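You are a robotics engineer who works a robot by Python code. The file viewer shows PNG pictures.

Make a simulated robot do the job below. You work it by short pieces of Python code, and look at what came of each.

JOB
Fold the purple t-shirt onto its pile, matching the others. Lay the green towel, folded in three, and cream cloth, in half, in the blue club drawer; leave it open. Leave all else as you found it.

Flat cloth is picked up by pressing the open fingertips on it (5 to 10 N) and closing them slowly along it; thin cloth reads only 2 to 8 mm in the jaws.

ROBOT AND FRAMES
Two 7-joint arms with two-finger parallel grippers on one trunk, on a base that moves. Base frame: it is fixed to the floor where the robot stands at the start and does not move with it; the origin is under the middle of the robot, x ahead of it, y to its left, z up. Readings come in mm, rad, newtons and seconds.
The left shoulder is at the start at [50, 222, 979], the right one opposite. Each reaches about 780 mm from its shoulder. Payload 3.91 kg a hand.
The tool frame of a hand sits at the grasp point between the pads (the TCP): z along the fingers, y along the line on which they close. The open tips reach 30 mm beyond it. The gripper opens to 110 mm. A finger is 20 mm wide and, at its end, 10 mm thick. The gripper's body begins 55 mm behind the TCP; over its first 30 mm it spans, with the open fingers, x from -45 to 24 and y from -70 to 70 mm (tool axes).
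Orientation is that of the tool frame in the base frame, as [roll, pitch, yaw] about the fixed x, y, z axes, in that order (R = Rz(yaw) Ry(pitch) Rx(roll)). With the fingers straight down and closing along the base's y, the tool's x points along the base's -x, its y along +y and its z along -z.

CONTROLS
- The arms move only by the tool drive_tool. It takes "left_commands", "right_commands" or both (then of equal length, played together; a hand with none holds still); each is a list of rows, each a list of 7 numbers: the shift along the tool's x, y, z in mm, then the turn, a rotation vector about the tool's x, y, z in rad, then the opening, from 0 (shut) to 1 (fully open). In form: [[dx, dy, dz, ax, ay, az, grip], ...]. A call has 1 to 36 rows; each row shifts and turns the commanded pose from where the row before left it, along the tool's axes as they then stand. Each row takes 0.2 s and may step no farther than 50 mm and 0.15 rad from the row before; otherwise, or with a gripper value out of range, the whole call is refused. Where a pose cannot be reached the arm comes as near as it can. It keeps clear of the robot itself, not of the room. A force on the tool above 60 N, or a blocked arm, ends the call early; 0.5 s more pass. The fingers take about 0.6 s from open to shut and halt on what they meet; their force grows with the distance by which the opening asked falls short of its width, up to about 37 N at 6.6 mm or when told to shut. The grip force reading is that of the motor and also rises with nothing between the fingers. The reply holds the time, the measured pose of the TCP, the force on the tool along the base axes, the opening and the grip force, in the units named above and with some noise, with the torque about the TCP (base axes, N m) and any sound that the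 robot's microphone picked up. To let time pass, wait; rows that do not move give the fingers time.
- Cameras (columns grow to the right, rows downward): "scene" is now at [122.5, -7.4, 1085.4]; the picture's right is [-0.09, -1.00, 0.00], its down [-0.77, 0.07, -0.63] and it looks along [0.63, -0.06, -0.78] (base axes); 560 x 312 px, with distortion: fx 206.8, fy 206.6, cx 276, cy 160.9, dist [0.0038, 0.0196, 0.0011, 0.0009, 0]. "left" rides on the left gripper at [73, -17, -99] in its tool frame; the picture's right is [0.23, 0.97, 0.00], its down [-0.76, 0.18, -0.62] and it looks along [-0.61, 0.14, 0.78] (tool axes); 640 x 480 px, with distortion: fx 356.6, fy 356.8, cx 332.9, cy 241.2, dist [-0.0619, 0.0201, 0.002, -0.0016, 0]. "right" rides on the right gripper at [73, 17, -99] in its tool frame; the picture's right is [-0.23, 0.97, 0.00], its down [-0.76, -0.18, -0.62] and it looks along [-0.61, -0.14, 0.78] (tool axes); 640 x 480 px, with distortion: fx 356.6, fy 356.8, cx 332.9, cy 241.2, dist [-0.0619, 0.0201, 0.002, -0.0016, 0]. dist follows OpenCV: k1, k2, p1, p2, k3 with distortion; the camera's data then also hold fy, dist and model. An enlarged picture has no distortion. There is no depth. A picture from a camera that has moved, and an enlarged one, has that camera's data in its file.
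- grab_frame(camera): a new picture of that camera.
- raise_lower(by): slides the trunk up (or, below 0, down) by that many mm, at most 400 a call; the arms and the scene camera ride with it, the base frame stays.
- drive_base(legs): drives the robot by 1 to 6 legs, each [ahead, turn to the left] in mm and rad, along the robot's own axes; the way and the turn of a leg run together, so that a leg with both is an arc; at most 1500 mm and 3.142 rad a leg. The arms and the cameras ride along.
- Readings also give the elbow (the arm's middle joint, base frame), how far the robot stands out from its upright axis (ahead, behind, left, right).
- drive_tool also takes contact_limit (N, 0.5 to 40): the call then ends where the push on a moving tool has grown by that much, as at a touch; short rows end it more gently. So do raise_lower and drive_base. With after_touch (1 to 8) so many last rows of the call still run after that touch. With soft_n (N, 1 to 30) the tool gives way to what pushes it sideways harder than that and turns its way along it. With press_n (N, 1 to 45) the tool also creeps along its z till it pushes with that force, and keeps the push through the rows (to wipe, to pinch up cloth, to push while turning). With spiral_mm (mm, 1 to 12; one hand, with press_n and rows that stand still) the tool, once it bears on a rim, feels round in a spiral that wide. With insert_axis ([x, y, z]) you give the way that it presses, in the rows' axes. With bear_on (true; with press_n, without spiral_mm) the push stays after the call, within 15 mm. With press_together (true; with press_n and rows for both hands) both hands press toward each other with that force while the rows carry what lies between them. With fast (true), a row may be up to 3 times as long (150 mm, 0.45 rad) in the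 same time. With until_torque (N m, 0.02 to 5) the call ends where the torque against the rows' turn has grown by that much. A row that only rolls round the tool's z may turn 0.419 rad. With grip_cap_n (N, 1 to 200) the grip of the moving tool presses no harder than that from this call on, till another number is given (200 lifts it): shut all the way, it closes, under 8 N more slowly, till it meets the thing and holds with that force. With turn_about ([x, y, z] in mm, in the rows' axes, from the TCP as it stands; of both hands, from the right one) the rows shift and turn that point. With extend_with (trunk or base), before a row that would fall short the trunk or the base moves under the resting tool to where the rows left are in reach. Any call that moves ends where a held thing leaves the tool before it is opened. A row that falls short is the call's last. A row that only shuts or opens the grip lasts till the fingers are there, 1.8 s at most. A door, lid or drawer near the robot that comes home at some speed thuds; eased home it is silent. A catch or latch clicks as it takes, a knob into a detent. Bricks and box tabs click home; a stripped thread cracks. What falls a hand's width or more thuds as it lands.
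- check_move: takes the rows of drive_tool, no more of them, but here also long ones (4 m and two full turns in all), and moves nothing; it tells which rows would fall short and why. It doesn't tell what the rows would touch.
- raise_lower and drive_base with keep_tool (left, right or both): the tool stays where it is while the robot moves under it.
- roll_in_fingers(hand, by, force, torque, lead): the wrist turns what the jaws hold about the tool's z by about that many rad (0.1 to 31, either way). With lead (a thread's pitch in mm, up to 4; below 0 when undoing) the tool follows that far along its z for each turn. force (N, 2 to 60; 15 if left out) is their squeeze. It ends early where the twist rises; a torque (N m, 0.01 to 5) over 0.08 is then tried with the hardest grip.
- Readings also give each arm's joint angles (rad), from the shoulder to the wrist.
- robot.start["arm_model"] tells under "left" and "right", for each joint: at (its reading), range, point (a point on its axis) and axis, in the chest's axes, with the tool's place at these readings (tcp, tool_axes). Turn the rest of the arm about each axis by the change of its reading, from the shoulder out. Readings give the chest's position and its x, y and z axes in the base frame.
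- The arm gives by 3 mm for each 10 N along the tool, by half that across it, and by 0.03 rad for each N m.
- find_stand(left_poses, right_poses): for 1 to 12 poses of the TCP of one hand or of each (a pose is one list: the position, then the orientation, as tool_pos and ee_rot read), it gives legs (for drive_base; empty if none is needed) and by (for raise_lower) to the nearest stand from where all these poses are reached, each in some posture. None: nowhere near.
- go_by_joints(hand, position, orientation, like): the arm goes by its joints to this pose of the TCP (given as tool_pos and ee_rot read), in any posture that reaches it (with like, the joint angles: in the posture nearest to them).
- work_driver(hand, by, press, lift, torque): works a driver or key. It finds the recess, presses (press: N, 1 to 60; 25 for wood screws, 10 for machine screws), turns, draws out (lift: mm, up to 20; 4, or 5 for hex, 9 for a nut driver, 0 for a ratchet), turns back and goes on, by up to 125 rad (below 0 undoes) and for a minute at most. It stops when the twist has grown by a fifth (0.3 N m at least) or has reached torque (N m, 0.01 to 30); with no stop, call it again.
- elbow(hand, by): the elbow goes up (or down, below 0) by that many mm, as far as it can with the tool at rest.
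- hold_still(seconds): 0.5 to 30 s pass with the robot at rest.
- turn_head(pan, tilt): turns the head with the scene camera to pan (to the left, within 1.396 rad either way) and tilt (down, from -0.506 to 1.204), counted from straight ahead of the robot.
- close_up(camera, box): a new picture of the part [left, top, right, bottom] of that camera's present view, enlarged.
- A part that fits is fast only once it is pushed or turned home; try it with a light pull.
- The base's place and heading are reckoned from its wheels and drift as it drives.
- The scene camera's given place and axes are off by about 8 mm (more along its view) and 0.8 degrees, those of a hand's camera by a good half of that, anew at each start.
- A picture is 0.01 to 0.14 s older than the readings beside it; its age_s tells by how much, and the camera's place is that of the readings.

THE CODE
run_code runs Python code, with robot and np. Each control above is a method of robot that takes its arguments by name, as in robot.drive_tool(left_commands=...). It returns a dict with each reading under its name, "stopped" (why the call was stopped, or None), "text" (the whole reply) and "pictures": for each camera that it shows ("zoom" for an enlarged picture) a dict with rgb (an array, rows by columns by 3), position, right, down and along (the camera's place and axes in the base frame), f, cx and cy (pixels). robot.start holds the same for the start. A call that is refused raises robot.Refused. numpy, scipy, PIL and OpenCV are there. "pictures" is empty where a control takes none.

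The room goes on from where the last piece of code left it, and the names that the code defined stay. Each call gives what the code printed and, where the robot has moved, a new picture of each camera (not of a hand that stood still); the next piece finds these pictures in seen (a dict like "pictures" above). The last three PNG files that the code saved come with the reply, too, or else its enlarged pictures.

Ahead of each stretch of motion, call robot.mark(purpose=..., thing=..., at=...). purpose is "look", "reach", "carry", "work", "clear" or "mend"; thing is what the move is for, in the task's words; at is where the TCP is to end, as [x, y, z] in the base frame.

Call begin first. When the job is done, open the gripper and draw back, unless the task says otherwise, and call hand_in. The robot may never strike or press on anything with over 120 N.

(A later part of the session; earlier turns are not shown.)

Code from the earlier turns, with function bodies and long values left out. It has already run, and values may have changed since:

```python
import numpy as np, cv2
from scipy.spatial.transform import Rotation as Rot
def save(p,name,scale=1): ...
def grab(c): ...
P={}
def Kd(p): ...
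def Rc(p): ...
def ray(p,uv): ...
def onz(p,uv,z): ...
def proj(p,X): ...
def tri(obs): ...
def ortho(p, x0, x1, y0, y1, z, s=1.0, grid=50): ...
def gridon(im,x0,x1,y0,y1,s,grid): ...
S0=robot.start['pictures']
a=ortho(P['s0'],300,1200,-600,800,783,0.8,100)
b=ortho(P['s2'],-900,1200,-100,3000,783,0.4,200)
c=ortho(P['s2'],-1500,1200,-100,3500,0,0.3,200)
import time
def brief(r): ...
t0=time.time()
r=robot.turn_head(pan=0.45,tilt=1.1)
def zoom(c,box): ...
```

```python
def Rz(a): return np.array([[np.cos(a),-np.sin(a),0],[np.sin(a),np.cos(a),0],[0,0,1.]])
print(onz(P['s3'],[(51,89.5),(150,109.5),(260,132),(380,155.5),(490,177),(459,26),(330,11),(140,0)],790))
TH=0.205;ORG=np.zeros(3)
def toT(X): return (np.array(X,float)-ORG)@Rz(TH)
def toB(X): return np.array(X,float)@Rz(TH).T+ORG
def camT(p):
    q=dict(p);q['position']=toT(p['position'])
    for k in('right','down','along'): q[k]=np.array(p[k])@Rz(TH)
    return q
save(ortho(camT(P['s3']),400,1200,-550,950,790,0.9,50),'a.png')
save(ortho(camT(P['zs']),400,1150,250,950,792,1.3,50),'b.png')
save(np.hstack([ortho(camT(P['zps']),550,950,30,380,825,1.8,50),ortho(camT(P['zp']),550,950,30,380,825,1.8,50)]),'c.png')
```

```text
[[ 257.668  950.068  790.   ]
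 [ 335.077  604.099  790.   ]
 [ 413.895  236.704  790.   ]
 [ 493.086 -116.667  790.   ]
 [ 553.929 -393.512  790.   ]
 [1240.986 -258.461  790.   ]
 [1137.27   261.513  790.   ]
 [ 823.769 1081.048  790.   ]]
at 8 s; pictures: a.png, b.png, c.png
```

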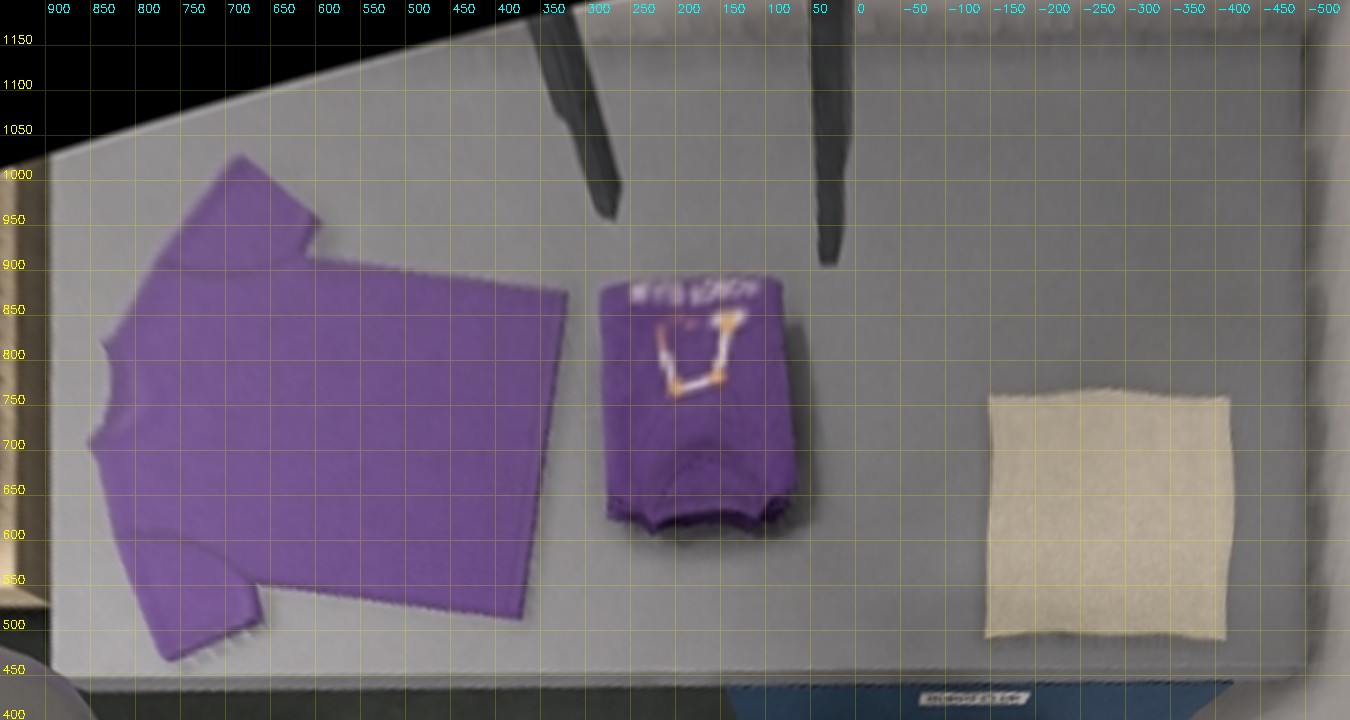

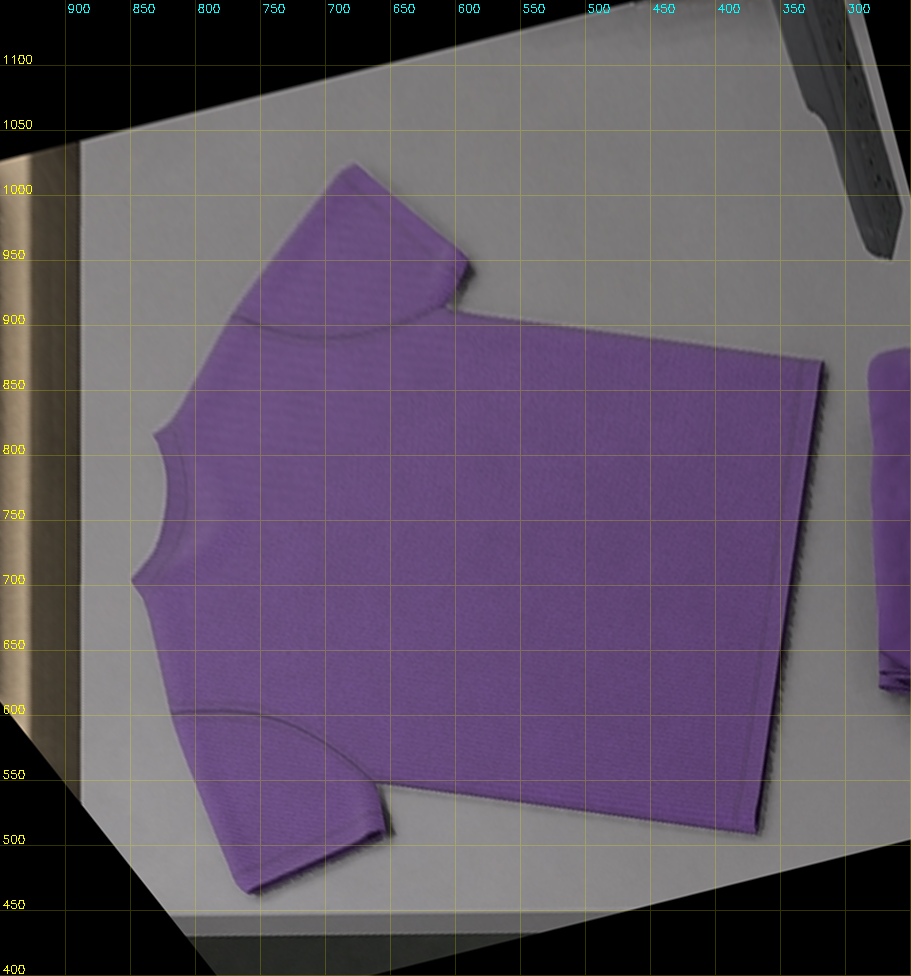

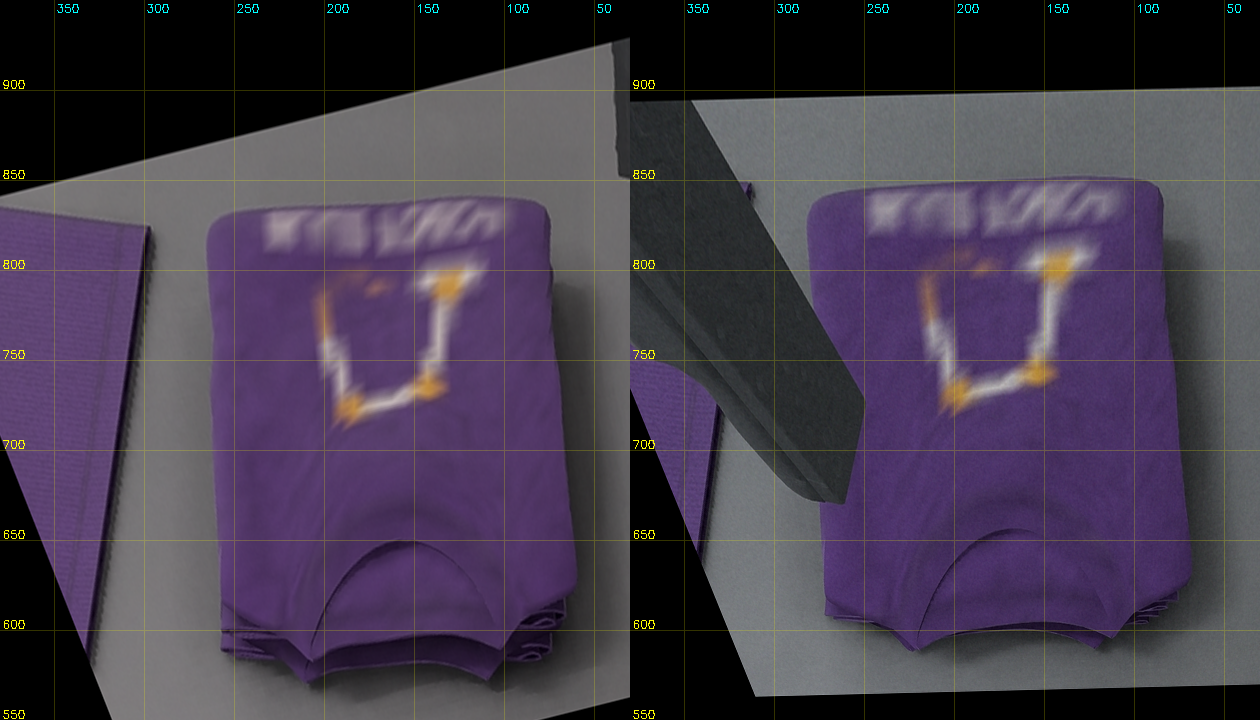

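```python
from scipy.optimize import least_squares
ST=dict(r)
def upd(r):
    global ST
    ST=r;return r
def baseT():
    x,y,h=ST['robot x, y, heading'];p=toT([x,y,0]);return np.array([p[0],p[1],h-TH])
def sim_legs(s,legs):
    x,y,h=s;out=[]
    for d,a in legs:
        for k in range(20):
            h+=a/40;x+=d/20*np.cos(h);y+=d/20*np.sin(h);h+=a/40;out.append((x,y,h))
    return np.array(out)
def plan3(goal,d1,d3,guess):
    s=baseT()
    def legs(q): return [[d1,q[0]],[q[1],0],[d3,goal[2]-s[2]-q[0]]]
    q=least_squares(lambda q:sim_legs(s,legs(q))[-1,:2]-goal[:2],guess).x
    L=[[float(round(a,1)),float(round(b,4))] for a,b in legs(q)]
    return L,sim_legs(s,L)
L,path=plan3(np.array([225,560,-0.14]),60,190,[1.6,400])
print(L,path[::6])
robot.mark(purpose='reach',thing='purple t-shirt',at=[float(v) for v in toB([730,680,1096])])
r=upd(robot.drive_base(legs=L));brief(r);print(baseT())
r=upd(robot.turn_head(pan=0.0,tilt=0.9))
P['s4']=grab('scene')
save(ortho(camT(P['s4']),400,1200,0,1300,790,1.0,50),'a.png')
```

```text
[[60.0, 1.6616], [425.9, 0.0], [190.0, -1.5986]] [[  2.361   0.562  -0.12 ]
 [ 20.031   2.86    0.379]
 [ 34.453  13.326   0.877]
 [ 42.116  29.414   1.376]
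 [ 54.496 138.184   1.459]
 [ 68.801 265.151   1.459]
 [ 83.107 392.117   1.459]
 [ 96.801 483.277   1.219]
 [128.302 530.145   0.739]
 [177.875 557.191   0.26 ]]
stopped: None | t=19.0 Ltool_pos=[591.0, 827.4, 1097.0] Lee_rot=[3.142, 0.0, -3.047] Lforce=[1.8, -1.1, -1.3] Lopening=110.2 Lfinger_force=0.1 Rtool_pos=[653.3, 420.2, 1105.8] Ree_rot=[3.14, 0.002, -3.049] Rforce=[1.2, -1.5, -0.7] Ropening=110.2 Rfinger_force=0.1 robot x, y, heading=[123.5, 597.8, 0.098] chest position=[122.8, 596.6, 1230.6] stands out=[560.0, 290.0, 460.0, 460.0] Lelbow=[377.0, 1017.0, 1251.0] Relbow=[445.0, 223.0, 1261.0]
[242.606 560.142  -0.107]
at 20 s; pictures: scene, right, left, a.png
```

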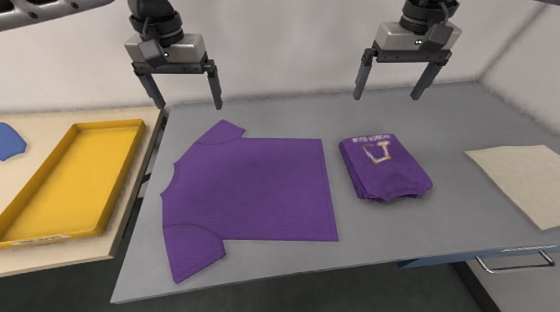

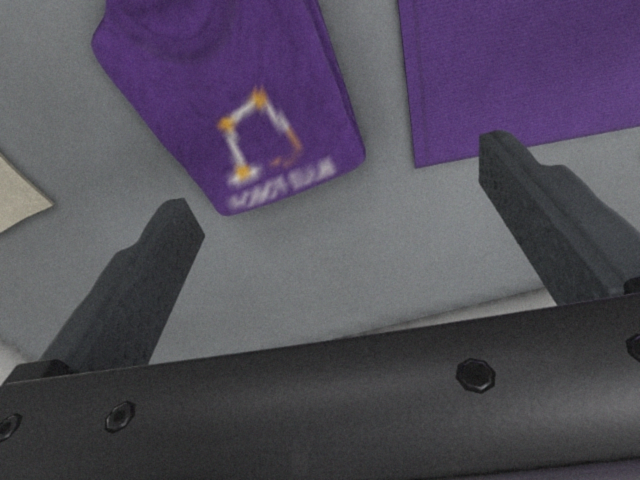

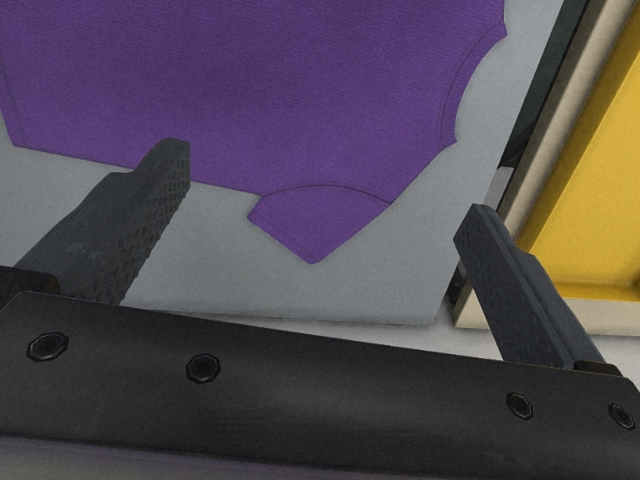

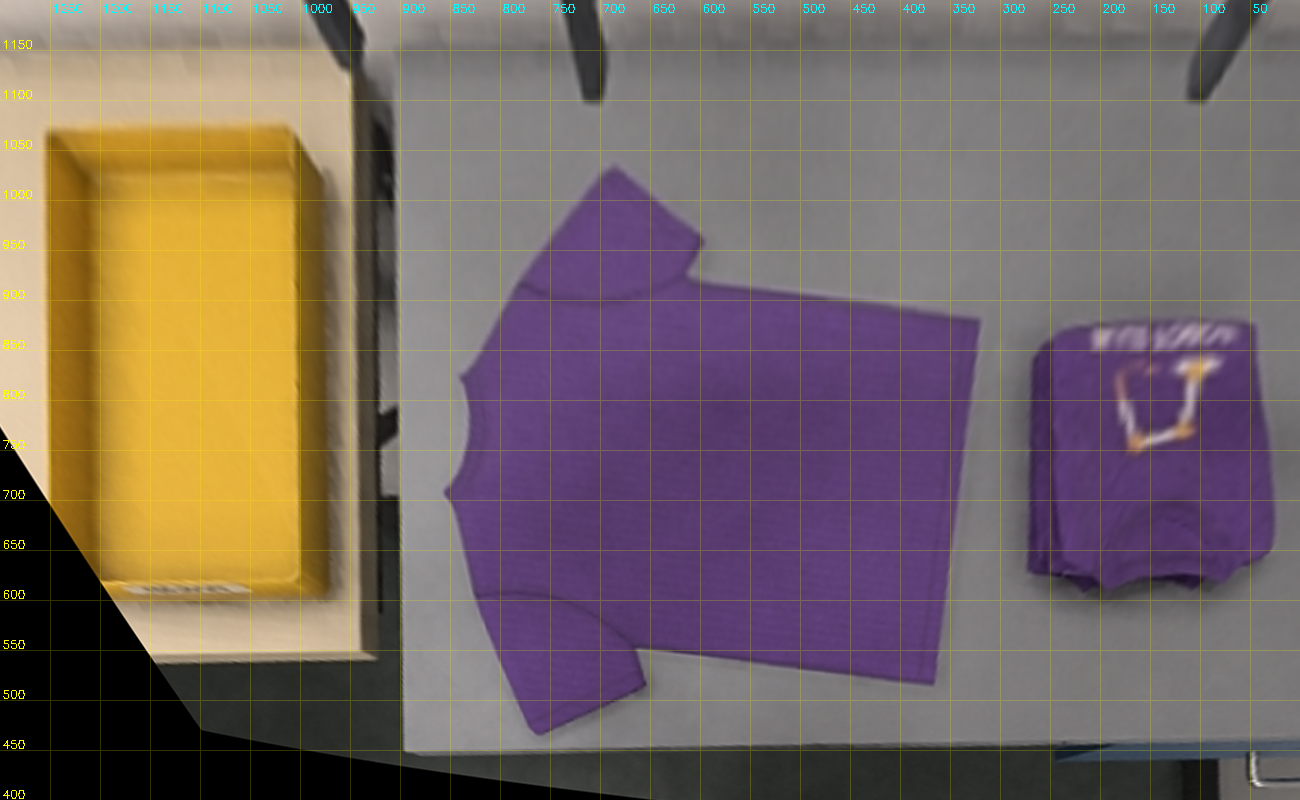

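```python
P['l4']=seen['left'];P['r4']=seen['right']
P['zf1']=zoom('scene',[120,50,240,117]);P['zf2']=zoom('scene',[335,45,455,112])
save(np.vstack([P['zf1']['rgb'],P['zf2']['rgb']]),'a.png',2)
P['zs4']=zoom('scene',[100,105,440,295])
save(P['zs4'],'b.png',2)
save(np.hstack([ortho(camT(P['l4']),650,1200,270,950,790,1.0,50),ortho(camT(P['r4']),650,1200,-150,500,790,1.0,50)]),'c.png')
def toolR(r,h): return Rot.from_euler('xyz',r[h+'_ee_rot']).as_matrix()
for h,z in(('left','zf1'),('right','zf2')):
    R=toolR(ST,h);p=np.array(ST[h+'_tool_pos'])
    pts=[p+R@np.array([x,y,30]) for x,y in[(10,55),(10,65),(10,-55),(10,-65)]]
    print(h,proj(P[z],pts)*2)
    pts=[p+R@np.array([x,y,30]) for x,y in[(10,55),(-10,55),(10,-55),(-10,-55)]]
    print(h,proj(seen[h],pts))
```

```text
left [[371.52  537.744]
 [327.003 537.816]
 [861.073 536.945]
 [905.566 536.872]]
left [[462.189 196.086]
 [443.042 232.679]
 [195.311 140.118]
 [195.394 184.982]]
right [[211.267 482.286]
 [167.742 482.228]
 [689.869 482.92 ]
 [733.363 482.978]]
right [[466.792 141.024]
 [467.157 185.559]
 [201.6   197.114]
 [221.009 233.566]]
at 20 s; pictures: a.png, b.png, c.png
```

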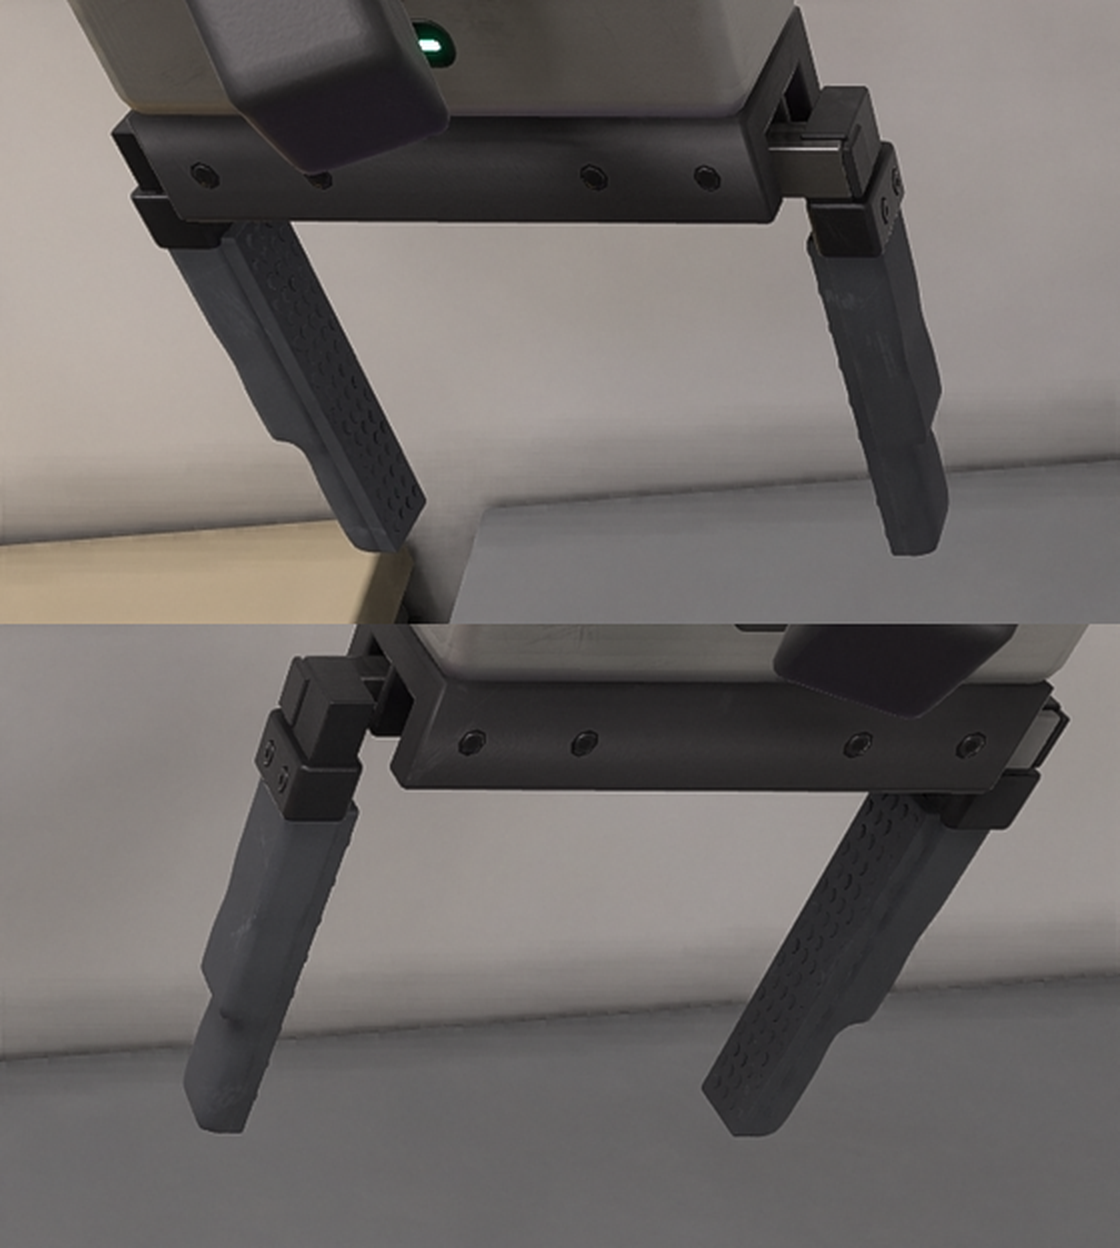

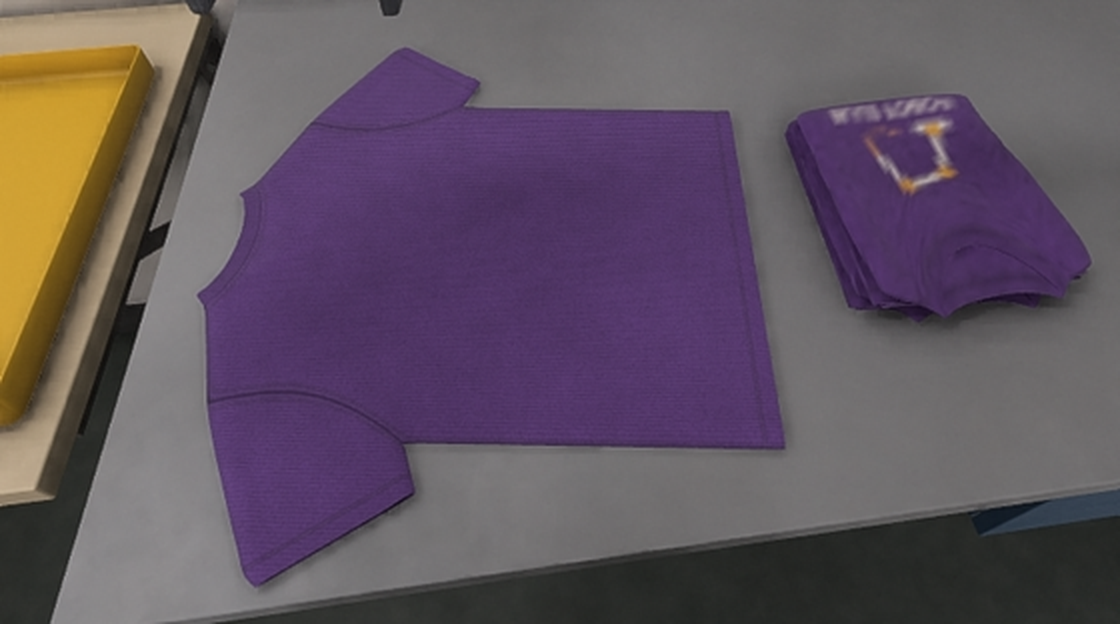

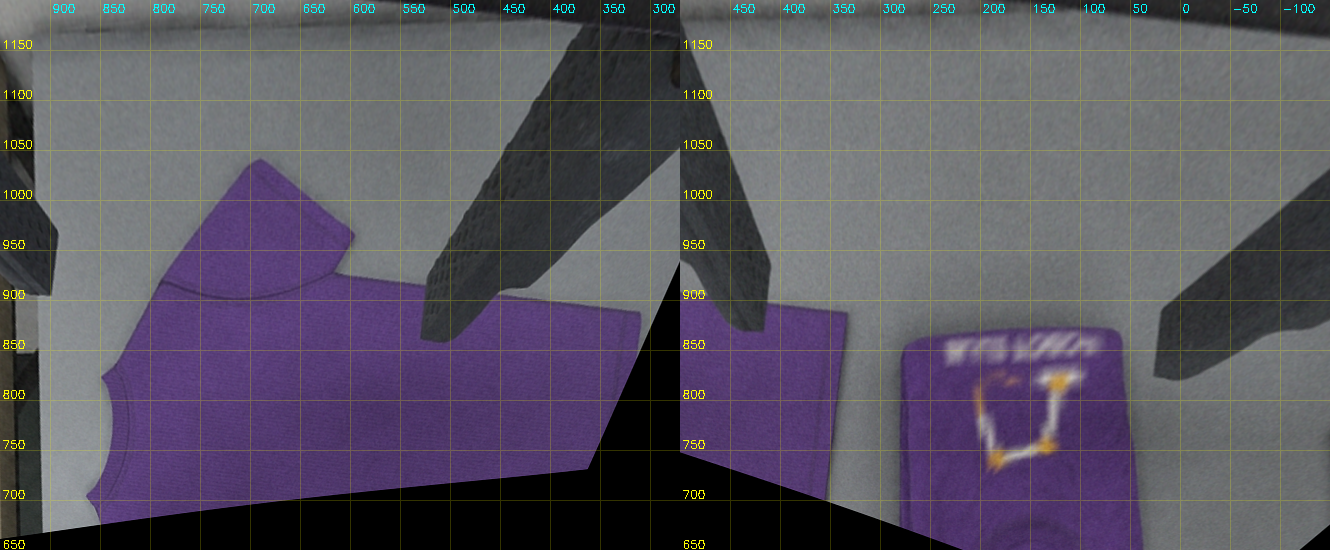

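```python
CAL={c:np.zeros(6) for c in('scene','left','right')}
def cal(p,c,q=None):
    q=CAL[c] if q is None else q
    R=Rc(p);U,_,Vt=np.linalg.svd(R);R=U@Vt
    R2=R@Rot.from_rotvec(q[:3]).as_matrix()
    o=dict(p);o['position']=np.array(p['position'])+R@q[3:];o['right'],o['down'],o['along']=R2.T
    return o
FIX=[];FREE=[]
def tip(r,h,x,y): return np.array(r[h+'_tool_pos'])+toolR(r,h)@np.array([x,y,30.])
h2=lambda u,v:((u+.5)/2-.5,(v+.5)/2-.5)
for h,z,obs in(('left','zf1',[(10,55,393,551),(10,-55,893,555),(-10,55,426,500)]),('right','zf2',[(10,55,244,507),(10,-55,733,511),(-10,-55,702,463)])):
    for x,y,u,v in obs: FIX.append(('scene',P[z],tip(ST,h,x,y),h2(u,v),2.0))
for h,z,obs in(('left','l4',[(10,55,472,204),(-10,55,453,239),(10,-55,190,142),(-10,-55,190,187)]),('right','r4',[(10,55,480,135),(-10,55,479,181),(10,-55,185,198),(-10,-55,205,235)])):
    for x,y,u,v in obs: FIX.append((h,P[z],tip(ST,h,x,y),(u,v),2.0))
sc=lambda u,v:('scene',P['zs4'],h2(u,v),0.8)
lf=lambda u,v:('left',P['l4'],(u,v),1.0)
rg=lambda u,v:('right',P['r4'],(u,v),1.0)
FREE=[(1,[sc(729,112),lf(14,146),rg(414.5,168)]),(1,[sc(405,47),lf(312,264)]),(1,[sc(480,82),lf(247,217)]),(1,[sc(466,106),lf(260,196)]),(1,[sc(240,193),lf(457,142)]),(1,[sc(197,295),lf(507,35)]),
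(0,[sc(908,186),rg(259,97)]),(0,[sc(946,173),rg(226,124)]),(0,[sc(934,130),rg(244,173)]),
(1,[('right',S0['right'],(243,263),1.5),('right',P['r3'],(289.5,109),1.5),('scene',S0['scene'],(375.5,91.5),1),('scene',P['s3'],(452.5,161.3),.7)]),
(1,[('left',P['l3'],(107,21.5),1),('scene',P['s3'],(357,141.5),.7),('scene',S0['scene'],(274,109),1)]),
(1,[('left',P['l3'],(170,239),1),('scene',P['s3'],(363,80.3),.7),('scene',S0['scene'],(251,57.5),1)]),
(1,[('right',P['r3'],(373,269),1),('scene',P['s3'],(444,93),.7),('scene',S0['scene'],(330,47),1)]),
(1,[('left',P['l3'],(614,63),1),('scene',P['zs'],h2(724,577),1)])]
def bundle(zprior=None):
    X0=np.array([tri([(o[1],o[2]) for o in obs])[0] for _,obs in FREE])
    def res(x):
        q={c:x[6*i:6*i+6] for i,c in enumerate(CAL)};z=x[18];X=x[19:].reshape(-1,3);e=[]
        for c in q:
            s=1 if c=='scene' else .6
            e+=list(q[c][:3]/(.012*s))+list(q[c][3:]/(7*s))
        for c,p,Xk,uv,s in FIX: e+=list((proj(cal(p,c,q[c]),Xk)[0]-uv)/s)
        for (flat,obs),Xk in zip(FREE,X):
            if flat: e.append((Xk[2]-z)/1.5)
            for c,p,uv,s in obs: e+=list((proj(cal(p,c,q[c]),Xk)[0]-uv)/s)
        if zprior: e.append((z-zprior)/1.0)
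        return np.array(e)
    s=least_squares(res,np.r_[np.zeros(18),795,X0.ravel()],x_scale='jac',loss='soft_l1')
    for i,c in enumerate(CAL): CAL[c]=s.x[6*i:6*i+6]
    print(CAL,'z',s.x[18],'rms',np.sqrt(np.mean(s.fun**2)),np.abs(s.fun).max());print(toT(s.x[19:].reshape(-1,3)))
    return s
s=bundle()
def C(p,c): return camT(cal(p,c))
zz=s.x[18]
print(onz(C(P['zs4'],'scene'),[h2(*u) for u in[(784,448),(729,112),(257,586),(414,492),(404,441),(210,402),(197,295),(240,193),(405,47),(480,82),(466,106)]],zz))
print(onz(C(P['s4'],'scene'),[(111,302),(400,258),(559,246)],zz-4))
```

```text
{'scene': array([ 0.005, -0.004, -0.007, -3.966, -3.666,  3.941]), 'left': array([ 0.001,  0.002, -0.004, -1.473, -2.852,  8.053]), 'right': array([-0.001, -0.001, -0.001,  1.432, -1.601, 14.55 ])} z 802.7743909368066 rms 0.5959270811497165 3.4642152586215436
[[ 881.568  328.936  802.508]
 [1025.257  691.598  802.635]
 [ 952.835  600.874  803.057]
 [ 918.135  617.592  802.679]
 [ 817.925  840.466  802.809]
 [ 704.999  854.216  802.479]
 [ 736.279  198.339  832.959]
 [ 749.957  152.881  829.939]
 [ 806.446  142.666  830.544]
 [ 488.973 -391.556  802.511]
 [ 487.599 -132.365  803.275]
 [ 750.73  -135.928  803.005]
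 [ 751.044 -394.376  802.968]
 [ 506.977  369.914  802.613]]
[[ 520.883  375.295  802.774]
 [ 878.666  330.652  802.774]
 [ 468.431  758.522  802.774]
 [ 518.182  655.234  802.774]
 [ 556.307  664.653  802.774]
 [ 603.292  820.205  802.774]
 [ 704.174  854.322  802.774]
 [ 818.11   840.172  802.774]
 [1025.382  689.909  802.774]
 [ 954.88   601.498  802.774]
 [ 917.656  617.35   802.774]]
[[ 452.984  890.222  798.774]
 [ 469.428  238.658  798.774]
 [ 470.657 -138.446  798.774]]
at 20 s; pictures: none, as the robot has not moved
```

```python
from scipy.spatial.transform import Slerp
from scipy.interpolate import PchipInterpolator
R0=np.diag([-1.,1,-1])
def RT(psi,tilt=0,tdir=0):
    # psi: way the hand camera looks; fingers lean by tilt so that they point toward heading tdir
    ax=np.array([np.sin(tdir),-np.cos(tdir),0])
    return Rot.from_rotvec(ax*tilt).as_matrix()@Rz(psi)@R0
GR={'left':1.0,'right':1.0}
def cur(h):
    R=Rz(TH).T@toolR(ST,h);return toT(ST[h+'_tool_pos'])+30*R[:,2],R,GR[h]
def W(p,R=None,g=None): return (None if p is None else np.array(p,float),R,g)
def dense(h,wps,start=None):
    L=[start or cur(h)]
    for p,R,g in wps: L.append((L[-1][0] if p is None else p,L[-1][1] if R is None else R,L[-1][2] if g is None else g))
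    return L
def mkrows(paths,v=35,w=0.12,smooth=True,n=None,ease=True,start=None,hold=0):
    # paths: {hand:[waypoints of fingertip middle in table frame]}, same count for both
    D={h:dense(h,wp,start and start[h]) for h,wp in paths.items()};m=len(next(iter(D.values())))
    seg=np.zeros(m-1)
    for L in D.values():
        for i in range(m-1):
            a=Rot.from_matrix(L[i][1].T@L[i+1][1]).magnitude()
            d=np.linalg.norm((L[i+1][0]-30*L[i+1][1][:,2])-(L[i][0]-30*L[i][1][:,2]))
            seg[i]=max(seg[i],d/v,a/w,abs(L[i+1][2]-L[i][2])/.35,1e-3)
    ts=np.r_[0,np.cumsum(seg)]
    N=n or max(1,int(np.ceil(ts[-1]+(2 if ease and ts[-1]>2 else 0))))
    while True:
        wt=np.ones(N)
        if ease and N>4: wt[[0,-1]]=.35;wt[[1,-2]]=.75
        tt=np.minimum(np.cumsum(wt)/wt.sum()*ts[-1],ts[-1]);out={};ok=True;PP={}
        for h,L in D.items():
            ps=np.array([x[0] for x in L])
            pp=PchipInterpolator(ts,ps)(tt) if smooth else np.stack([np.interp(tt,ts,ps[:,k]) for k in range(3)],1)
            RR=Slerp(ts,Rot.from_matrix([x[1] for x in L]))(tt).as_matrix();gg=np.interp(tt,ts,[x[2] for x in L])
            p0,Rp=L[0][0]-30*L[0][1][:,2],L[0][1];rows=[]
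            for p,R,g in zip(pp,RR,gg):
                q=p-30*R[:,2];d=Rp.T@(q-p0);a=Rot.from_matrix(Rp.T@R).as_rotvec()
                if np.linalg.norm(d)>49.5 or np.linalg.norm(a)>.149: ok=False
                rows.append([float(x) for x in(*d,*a,np.clip(g,0,1))]);p0,Rp=q,R
            out[h]=rows+[[0,0,0,0,0,0,rows[-1][6]]]*hold
        if ok: return out
        N+=1
def kw(rows): return {h+'_commands':r for h,r in rows.items()}
def state():
    for h in('left','right'):
        p,R,g=cur(h);print(h[0].upper(),'tip',p.round(1),'z-axis',R[:,2].round(2),'psi %.2f'%np.arctan2(-R[1,0],-R[0,0]),'open',ST[h+'_opening'],'gripF',ST[h+'_finger_force'],'F',(np.array(ST[h+'_contact_force'])@Rz(TH)).round(1),'q',ST[h+'_joint angles'],'elb',toT(ST[h+'_elbow']).round())
    print('base',baseT().round(3),'chest z',ST['chest position'][2],'t',ST['t'])
def extra(r):
    known=set(robot.start.keys())
    if r.get('stopped'): print('STOPPED:',r['stopped'])
    for l in r['text'].split('\n'):
        if l.split(':')[0] not in known and not l.startswith('at '): print('   >',l)
def run(rows,**k):
    n=len(next(iter(rows.values())))
    for i in range(0,n,36):
        part={h:x[i:i+36] for h,x in rows.items()}
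        r=robot.drive_tool(**kw(part),**k);upd(r);extra(r)
        for h in part: GR[h]=part[h][-1][6]
        if r.get('stopped'): break
    return r
def go(paths,opts={},**k): return run(mkrows(paths,**k),**opts)
def chk(paths,**k):
    rows=mkrows(paths,**k);n=len(next(iter(rows.values())))
    if n>36:
        # merge rows so that they fit
        m=int(np.ceil(n/36));new={}
        for h,rs in rows.items():
            new[h]=[]
            for i in range(0,n,m):
                p=np.zeros(3);R=np.eye(3)
                for x in rs[i:i+m]: p=p+R@np.array(x[:3]);R=R@Rot.from_rotvec(x[3:6]).as_matrix()
                new[h].append([float(y) for y in(*p,*Rot.from_matrix(R).as_rotvec(),x[6])])
        rows=new
    r=robot.check_move(**kw(rows));print(n,'rows;',len(next(iter(rows.values()))),'checked:',r['text'][:900])
def mark(purpose,thing,p): robot.mark(purpose=purpose,thing=thing,at=[float(round(x,1)) for x in toB(np.array(p,float)+[0,0,30])])
ZT=799.
SH=np.array([700.,353.]);SA=np.array([.9925,-.1226]);SL=np.array([.1226,.9925]);SANG=-0.123
def S(a,l,z): return np.r_[SH+a*SA+l*SL,ZT+z]
psi=SANG-np.pi/2
g0=38/110
appr={'left':[W(S(-200,380,130),RT(psi+.3),.5),W(S(-247,372,35),RT(psi),g0)],'right':[W(S(-120,20,130),RT(psi+.3),.5),W(S(-153,22,35),RT(psi),g0)]}
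chk(appr)
full={'left':appr['left']+[W(S(-228,372,2)),W(S(-190,372,70)),W(S(-95,372,105)),W(S(0,372,60),RT(psi,.15,np.pi+SANG)),W(S(30,372,12),RT(psi,.25,np.pi+SANG))],
'right':appr['right']+[W(S(-134,22,2)),W(S(-122,22,25)),W(S(-95,22,35),RT(psi,.2,np.pi+SANG)),W(S(-70,22,25),RT(psi,.5,np.pi+SANG)),W(S(-60,22,15),RT(psi,.7,np.pi+SANG))]}
chk(full)
state()
```

```text
16 rows; 16 checked: every row is in reach
27 rows; 27 checked: every row is in reach
L tip [ 747.1  689.5 1067. ] z-axis [-0. -0. -1.] psi -0.11 open 110.2 gripF 0.1 F [ 1.6 -1.3 -1.4] q [1.649, 0.688, -1.499, 1.571, 1.632, -1.691, 0.89] elb [ 576.  919. 1251.]
R tip [ 725.2  278.2 1075.8] z-axis [ 0.  0. -1.] psi -0.11 open 110.2 gripF 0.0 F [ 0.9 -1.7 -0.6] q [1.696, 0.714, -1.548, 1.443, -1.489, 1.684, -2.405] elb [ 481.  128. 1261.]
base [242.606 560.142  -0.107] chest z 1230.6 t 20.3
at 20 s; pictures: scene
```

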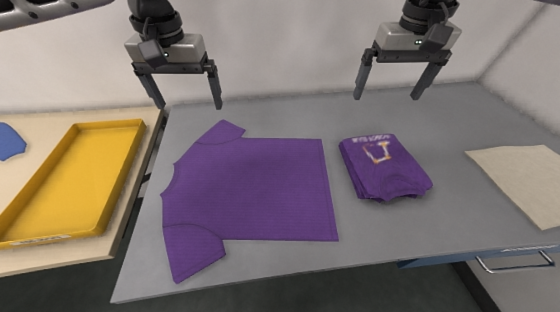

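```python
mark('reach','purple t-shirt',S(-247,372,35))
r=go(appr);state()
def hv(h,rad=90,z=None,s=3,p=None):
    # top view around a hand's fingertips from its own camera, finger footprints drawn
    z=ZT+3 if z is None else z
    p=p or grab(h);t,R,g=cur(h);x0,x1,y0,y1=t[0]-rad,t[0]+rad,t[1]-rad,t[1]+rad
    im=ortho(C(p,h),x0,x1,y0,y1,z,s,20 if rad<=100 else 50);o=ST[h+'_opening']/2
    for sg in(1,-1):
        q=np.array([t+R@np.array([x,sg*y,0]) for x,y in[(10,o),(10,o+10),(-10,o+10),(-10,o)]])
        cv2.polylines(im,[np.round(np.c_[(y1-q[:,1])*s,(x1-q[:,0])*s]).astype('i4')],True,(255,60,60),1)
    return im
save(np.hstack([hv('left'),hv('right')]),'a.png')
```

```text
> left joints allow a turn about the tool's z of: [2.967, -3.316]
   > right joints allow a turn about the tool's z of: [3.84, -3.142]
L tip [499.7 752.2 834. ] z-axis [-0.  0. -1.] psi -1.70 open 36.7 gripF 0.2 F [-0.2 -2.5 -0.4] q [1.08, 1.131, -1.869, 2.375, 0.86, -1.248, -0.187] elb [ 469. 1020. 1158.]
R tip [550.3 393.6 833.9] z-axis [-0.  0. -1.] psi -1.69 open 37.1 gripF 0.0 F [ 1.1 -1.8  2.2] q [1.213, 0.705, -1.815, 2.044, -2.046, 1.286, -0.12] elb [ 467.  131. 1142.]
base [242.606 560.142  -0.107] chest z 1230.7 t 24.0
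at 24 s; pictures: scene, right, left, a.png
```

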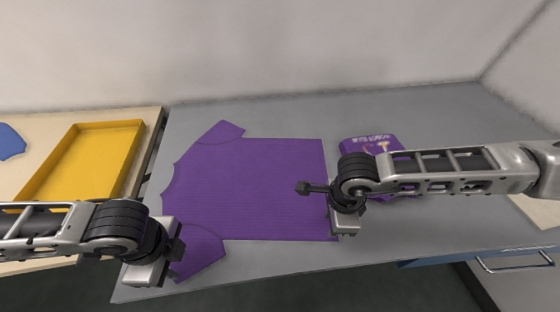

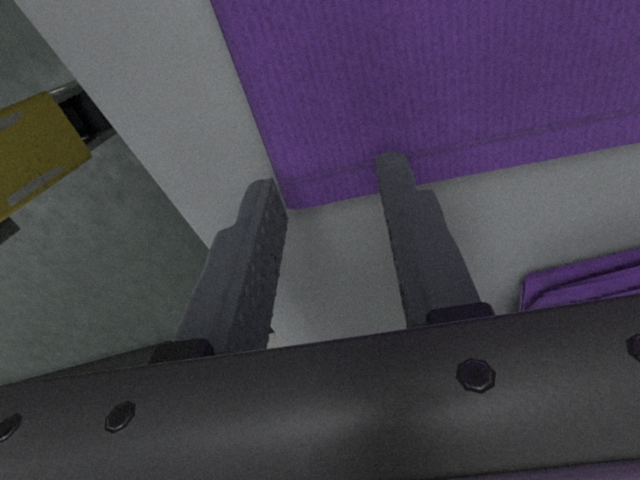

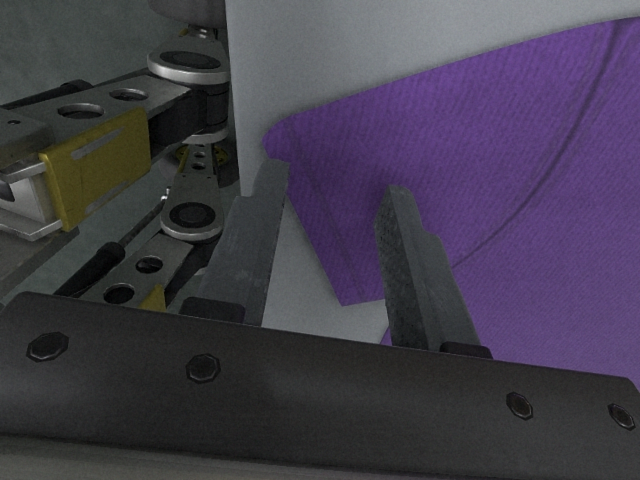

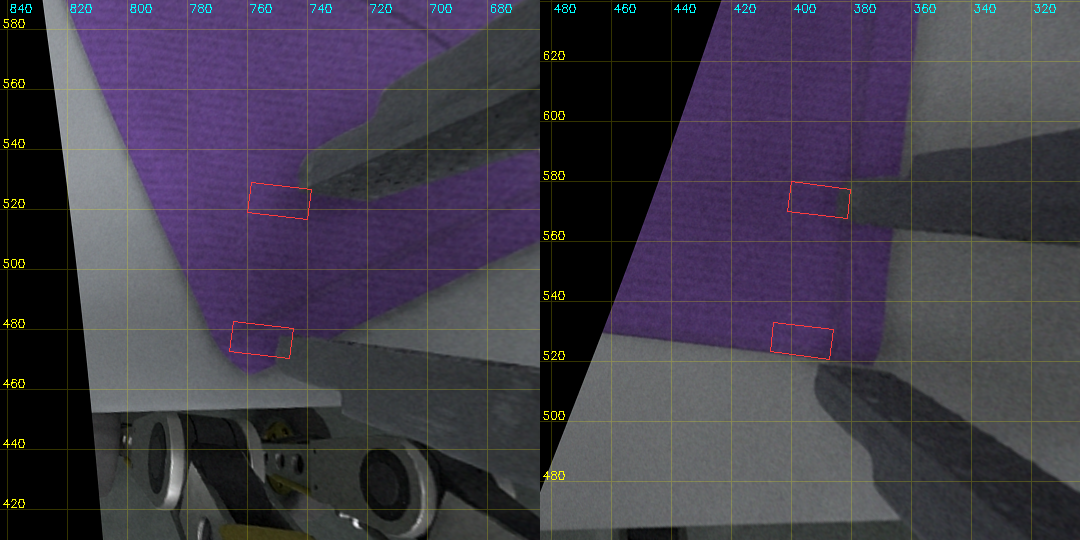

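```python
P['l5']=seen['left'];P['r5']=seen['right']
b=baseT();ims=[]
for h in('left','right'):
    p=C(seen[h],h);im=cv2.resize((255*(seen[h]['rgb']/255.)**.7).astype('u1'),None,fx=1.5,fy=1.5,interpolation=cv2.INTER_CUBIC)
    for x,col in((0,(255,0,0)),(100,(0,255,0)),(200,(0,200,255))):
        pts=np.array([[b[0]+x*np.cos(b[2]),b[1]+x*np.sin(b[2]),z] for z in range(0,901,100)])
        uv=proj(p,pts)*1.5
        for (u,v),z in zip(uv,range(0,901,100)):
            if abs(u)<3000 and abs(v)<3000:
                cv2.circle(im,(int(u),int(v)),3,col,-1);cv2.putText(im,str(z),(int(u)+4,int(v)),0,.45,col,1)
    ims.append(im)
save(ims[0],'a.png');save(ims[1],'b.png')
```

```text
at 24 s; pictures: a.png, b.png
```

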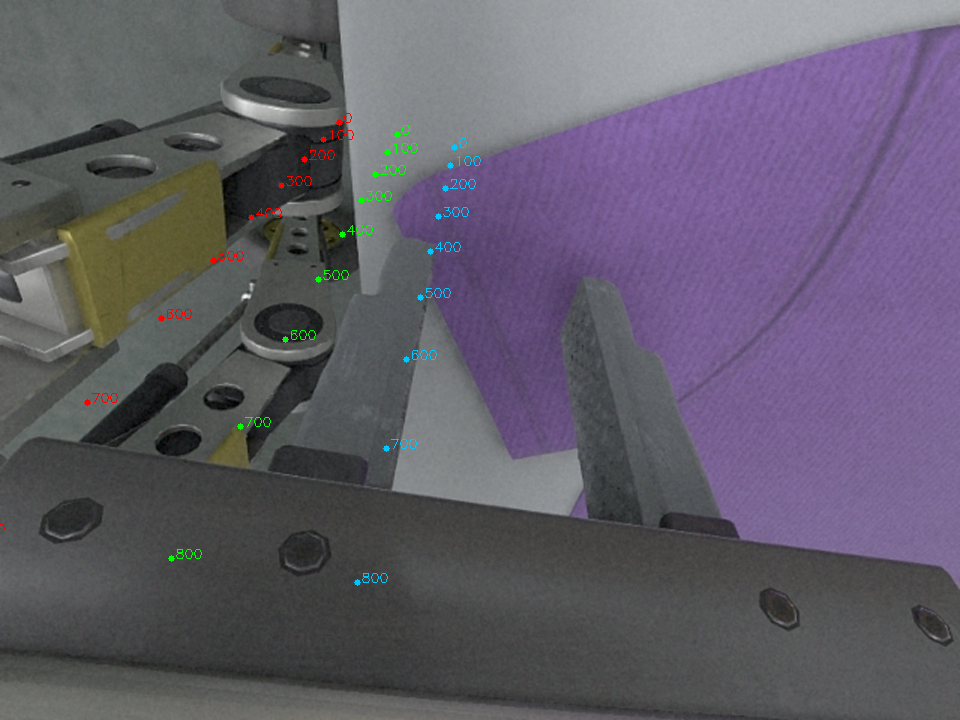

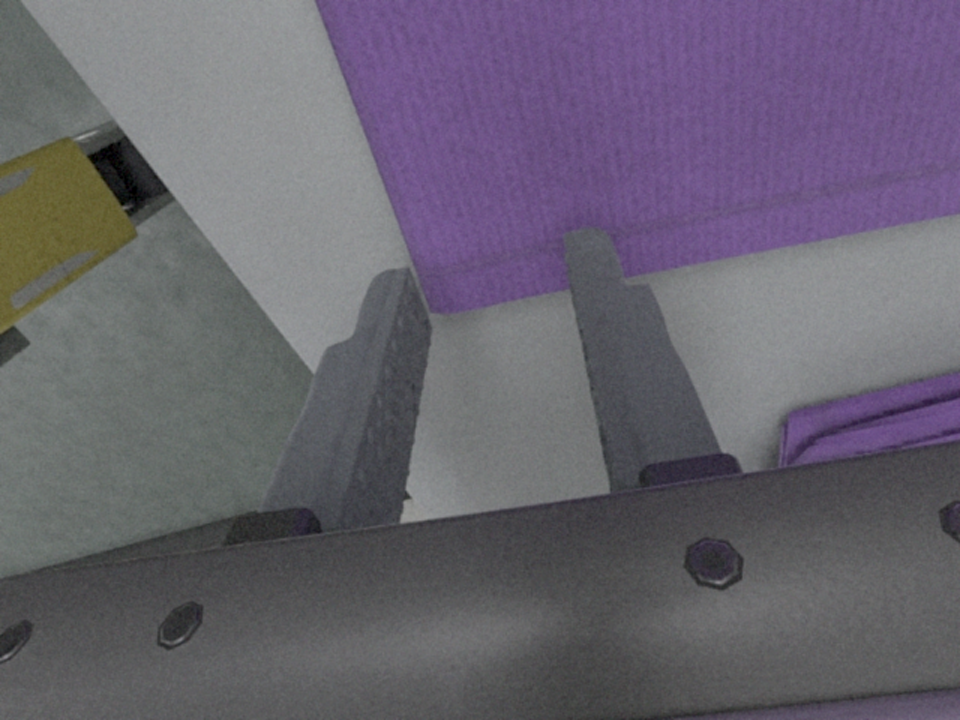

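```python
mark('reach','purple t-shirt',S(-247,372,2))
go({'left':[W(S(-247,372,10))],'right':[W(S(-153,19,10))]},v=12)
def still(hs,n=3): return {h:[[0,0,0,0,0,0,GR[h]]]*n for h in hs}
r=run(still(['left','right'],4),press_n=7);state()
```

```text
> left joints allow a turn about the tool's z of: [3.142, -3.316]
   > right joints allow a turn about the tool's z of: [3.84, -3.142]
   > left_mean force: [-0.62, -2.09, 2.05]
   > right_mean force: [1.14, -1.26, 1.52]
   > left joints allow a turn about the tool's z of: [3.142, -3.316]
   > right joints allow a turn about the tool's z of: [3.84, -3.142]
L tip [501.2 752.2 802.5] z-axis [ 0. -0. -1.] psi -1.70 open 36.7 gripF 0.2 F [ 0.6 -1.9  7.6] q [1.051, 1.08, -1.93, 2.285, 0.798, -1.173, -0.169] elb [ 476. 1011. 1147.]
R tip [551.2 391.  802.1] z-axis [ 0.  0. -1.] psi -1.69 open 36.7 gripF 0.0 F [-0.3 -2.5  6.8] q [1.169, 0.682, -1.861, 1.967, -2.1, 1.216, -0.133] elb [ 467.  136. 1130.]
base [242.606 560.142  -0.107] chest z 1230.6 t 26.5
at 27 s; pictures: scene, right, left
```

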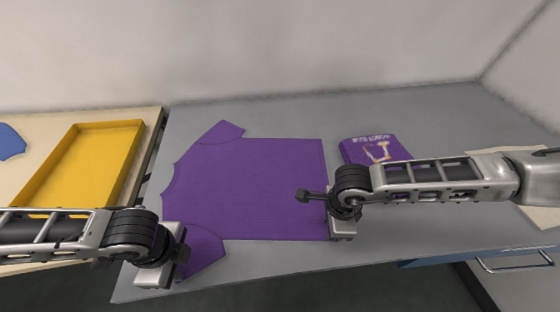

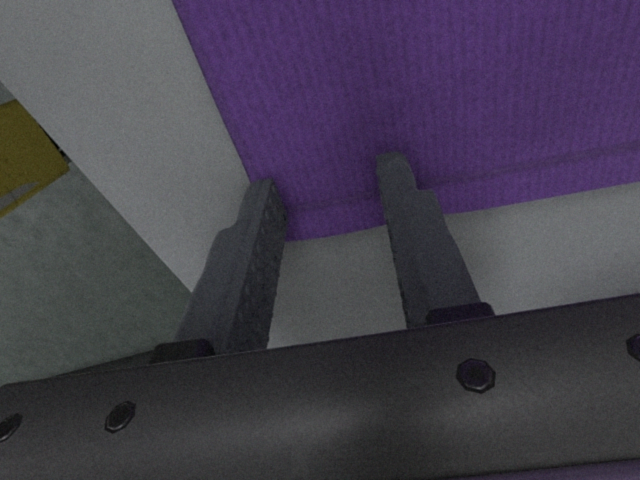

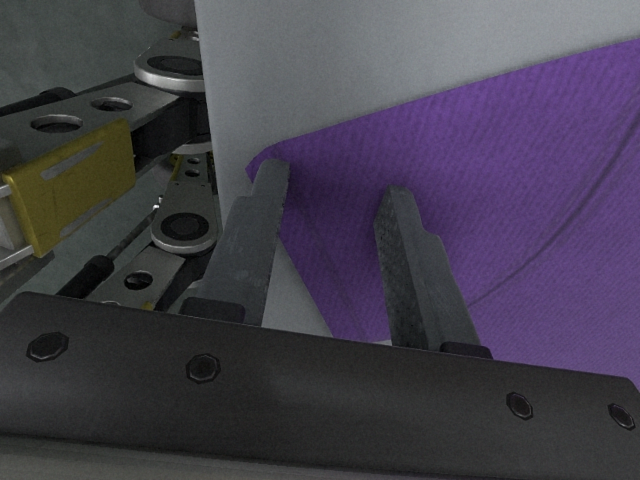

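```python
ZT=800.
def extra(r):
    known=set(robot.start.keys())
    if r.get('stopped'): print('STOPPED:',r['stopped'])
    for l in r['text'].split('\n'):
        if l.split(':')[0] not in known and not l.startswith('at ') and 'joints allow' not in l: print('   >',l)
def pinch(sh,press=7,n=7,tail=2):
    # sh: {hand: shift of the hand in the table frame while it closes}
    rows={}
    for h,d in sh.items():
        p,R,g=cur(h);d=R.T@np.array(d,float)/n
        rows[h]=[[float(d[0]),float(d[1]),float(d[2]),0,0,0,float(max(0,g*(1-(i+1)/n)))] for i in range(n)]+[[0,0,0,0,0,0,0.]]*tail
    return run(rows,press_n=press)
A3=np.r_[SA,0];L3=np.r_[SL,0]
r=pinch({'left':A3*16,'right':A3*16});state()
```

```text
> left_mean force: [-2.13, 0.29, 7.48]
   > right_mean force: [-1.54, 0.14, 7.55]
L tip [516.5 750.4 802.5] z-axis [-0. -0. -1.] psi -1.70 open 4.3 gripF 6.1 F [-2.2  0.8  6.7] q [1.072, 1.065, -1.909, 2.243, 0.85, -1.164, -0.209] elb [ 481. 1008. 1148.]
R tip [565.9 389.5 802.1] z-axis [ 0.01  0.   -1.  ] psi -1.70 open 4.7 gripF 5.1 F [-1.4  0.4  7.4] q [1.176, 0.667, -1.847, 1.92, -2.072, 1.213, -0.169] elb [ 471.  139. 1131.]
base [242.606 560.142  -0.107] chest z 1230.4 t 28.5
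at 29 s; pictures: scene, right, left
```

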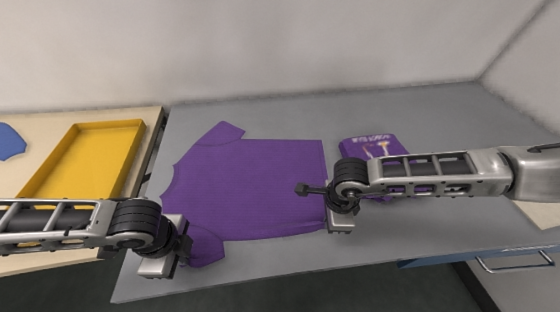

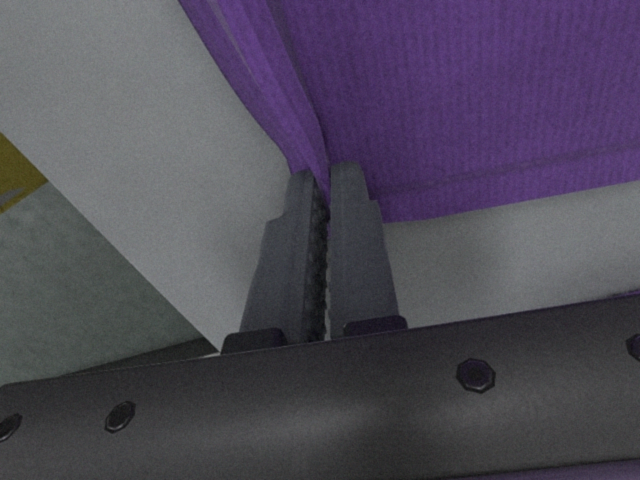

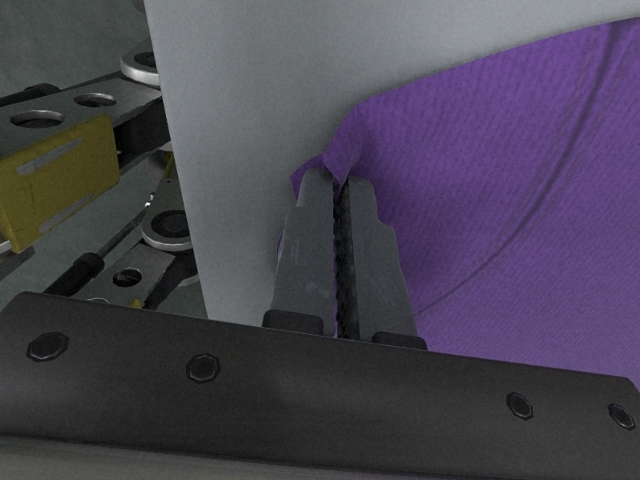

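```python
mark('work','purple t-shirt',S(35,372,14))
back=np.pi+SANG
r=go({'left':[W(S(-226,372,18)),W(S(-185,373,75)),W(S(-110,374,105))],
      'right':[W(S(-136,19,10)),W(S(-124,18,28)),W(S(-102,17,38),RT(psi,.2,back))]},v=22);state()
P['z']=zoom('scene',[120,110,380,290]);save(P['z'],'a.png',2)
```

```text
L tip [636.9 737.7 903.5] z-axis [-0. -0. -1.] psi -1.70 open 4.3 gripF 5.0 F [-0.3 -1.3 -0.6] q [1.363, 0.993, -1.703, 2.04, 1.33, -1.351, -0.504] elb [ 517.  992. 1191.]
R tip [602.3 381.6 834.8] z-axis [-0.2   0.02 -0.98] psi -1.69 open 4.3 gripF 3.9 F [ 1.3 -0.3 -0.8] q [1.251, 0.604, -1.749, 1.67, -1.691, 1.339, -0.473] elb [ 490.  153. 1147.]
base [242.606 560.142  -0.107] chest z 1230.6 t 30.9
at 31 s; pictures: scene, right, left, a.png
```

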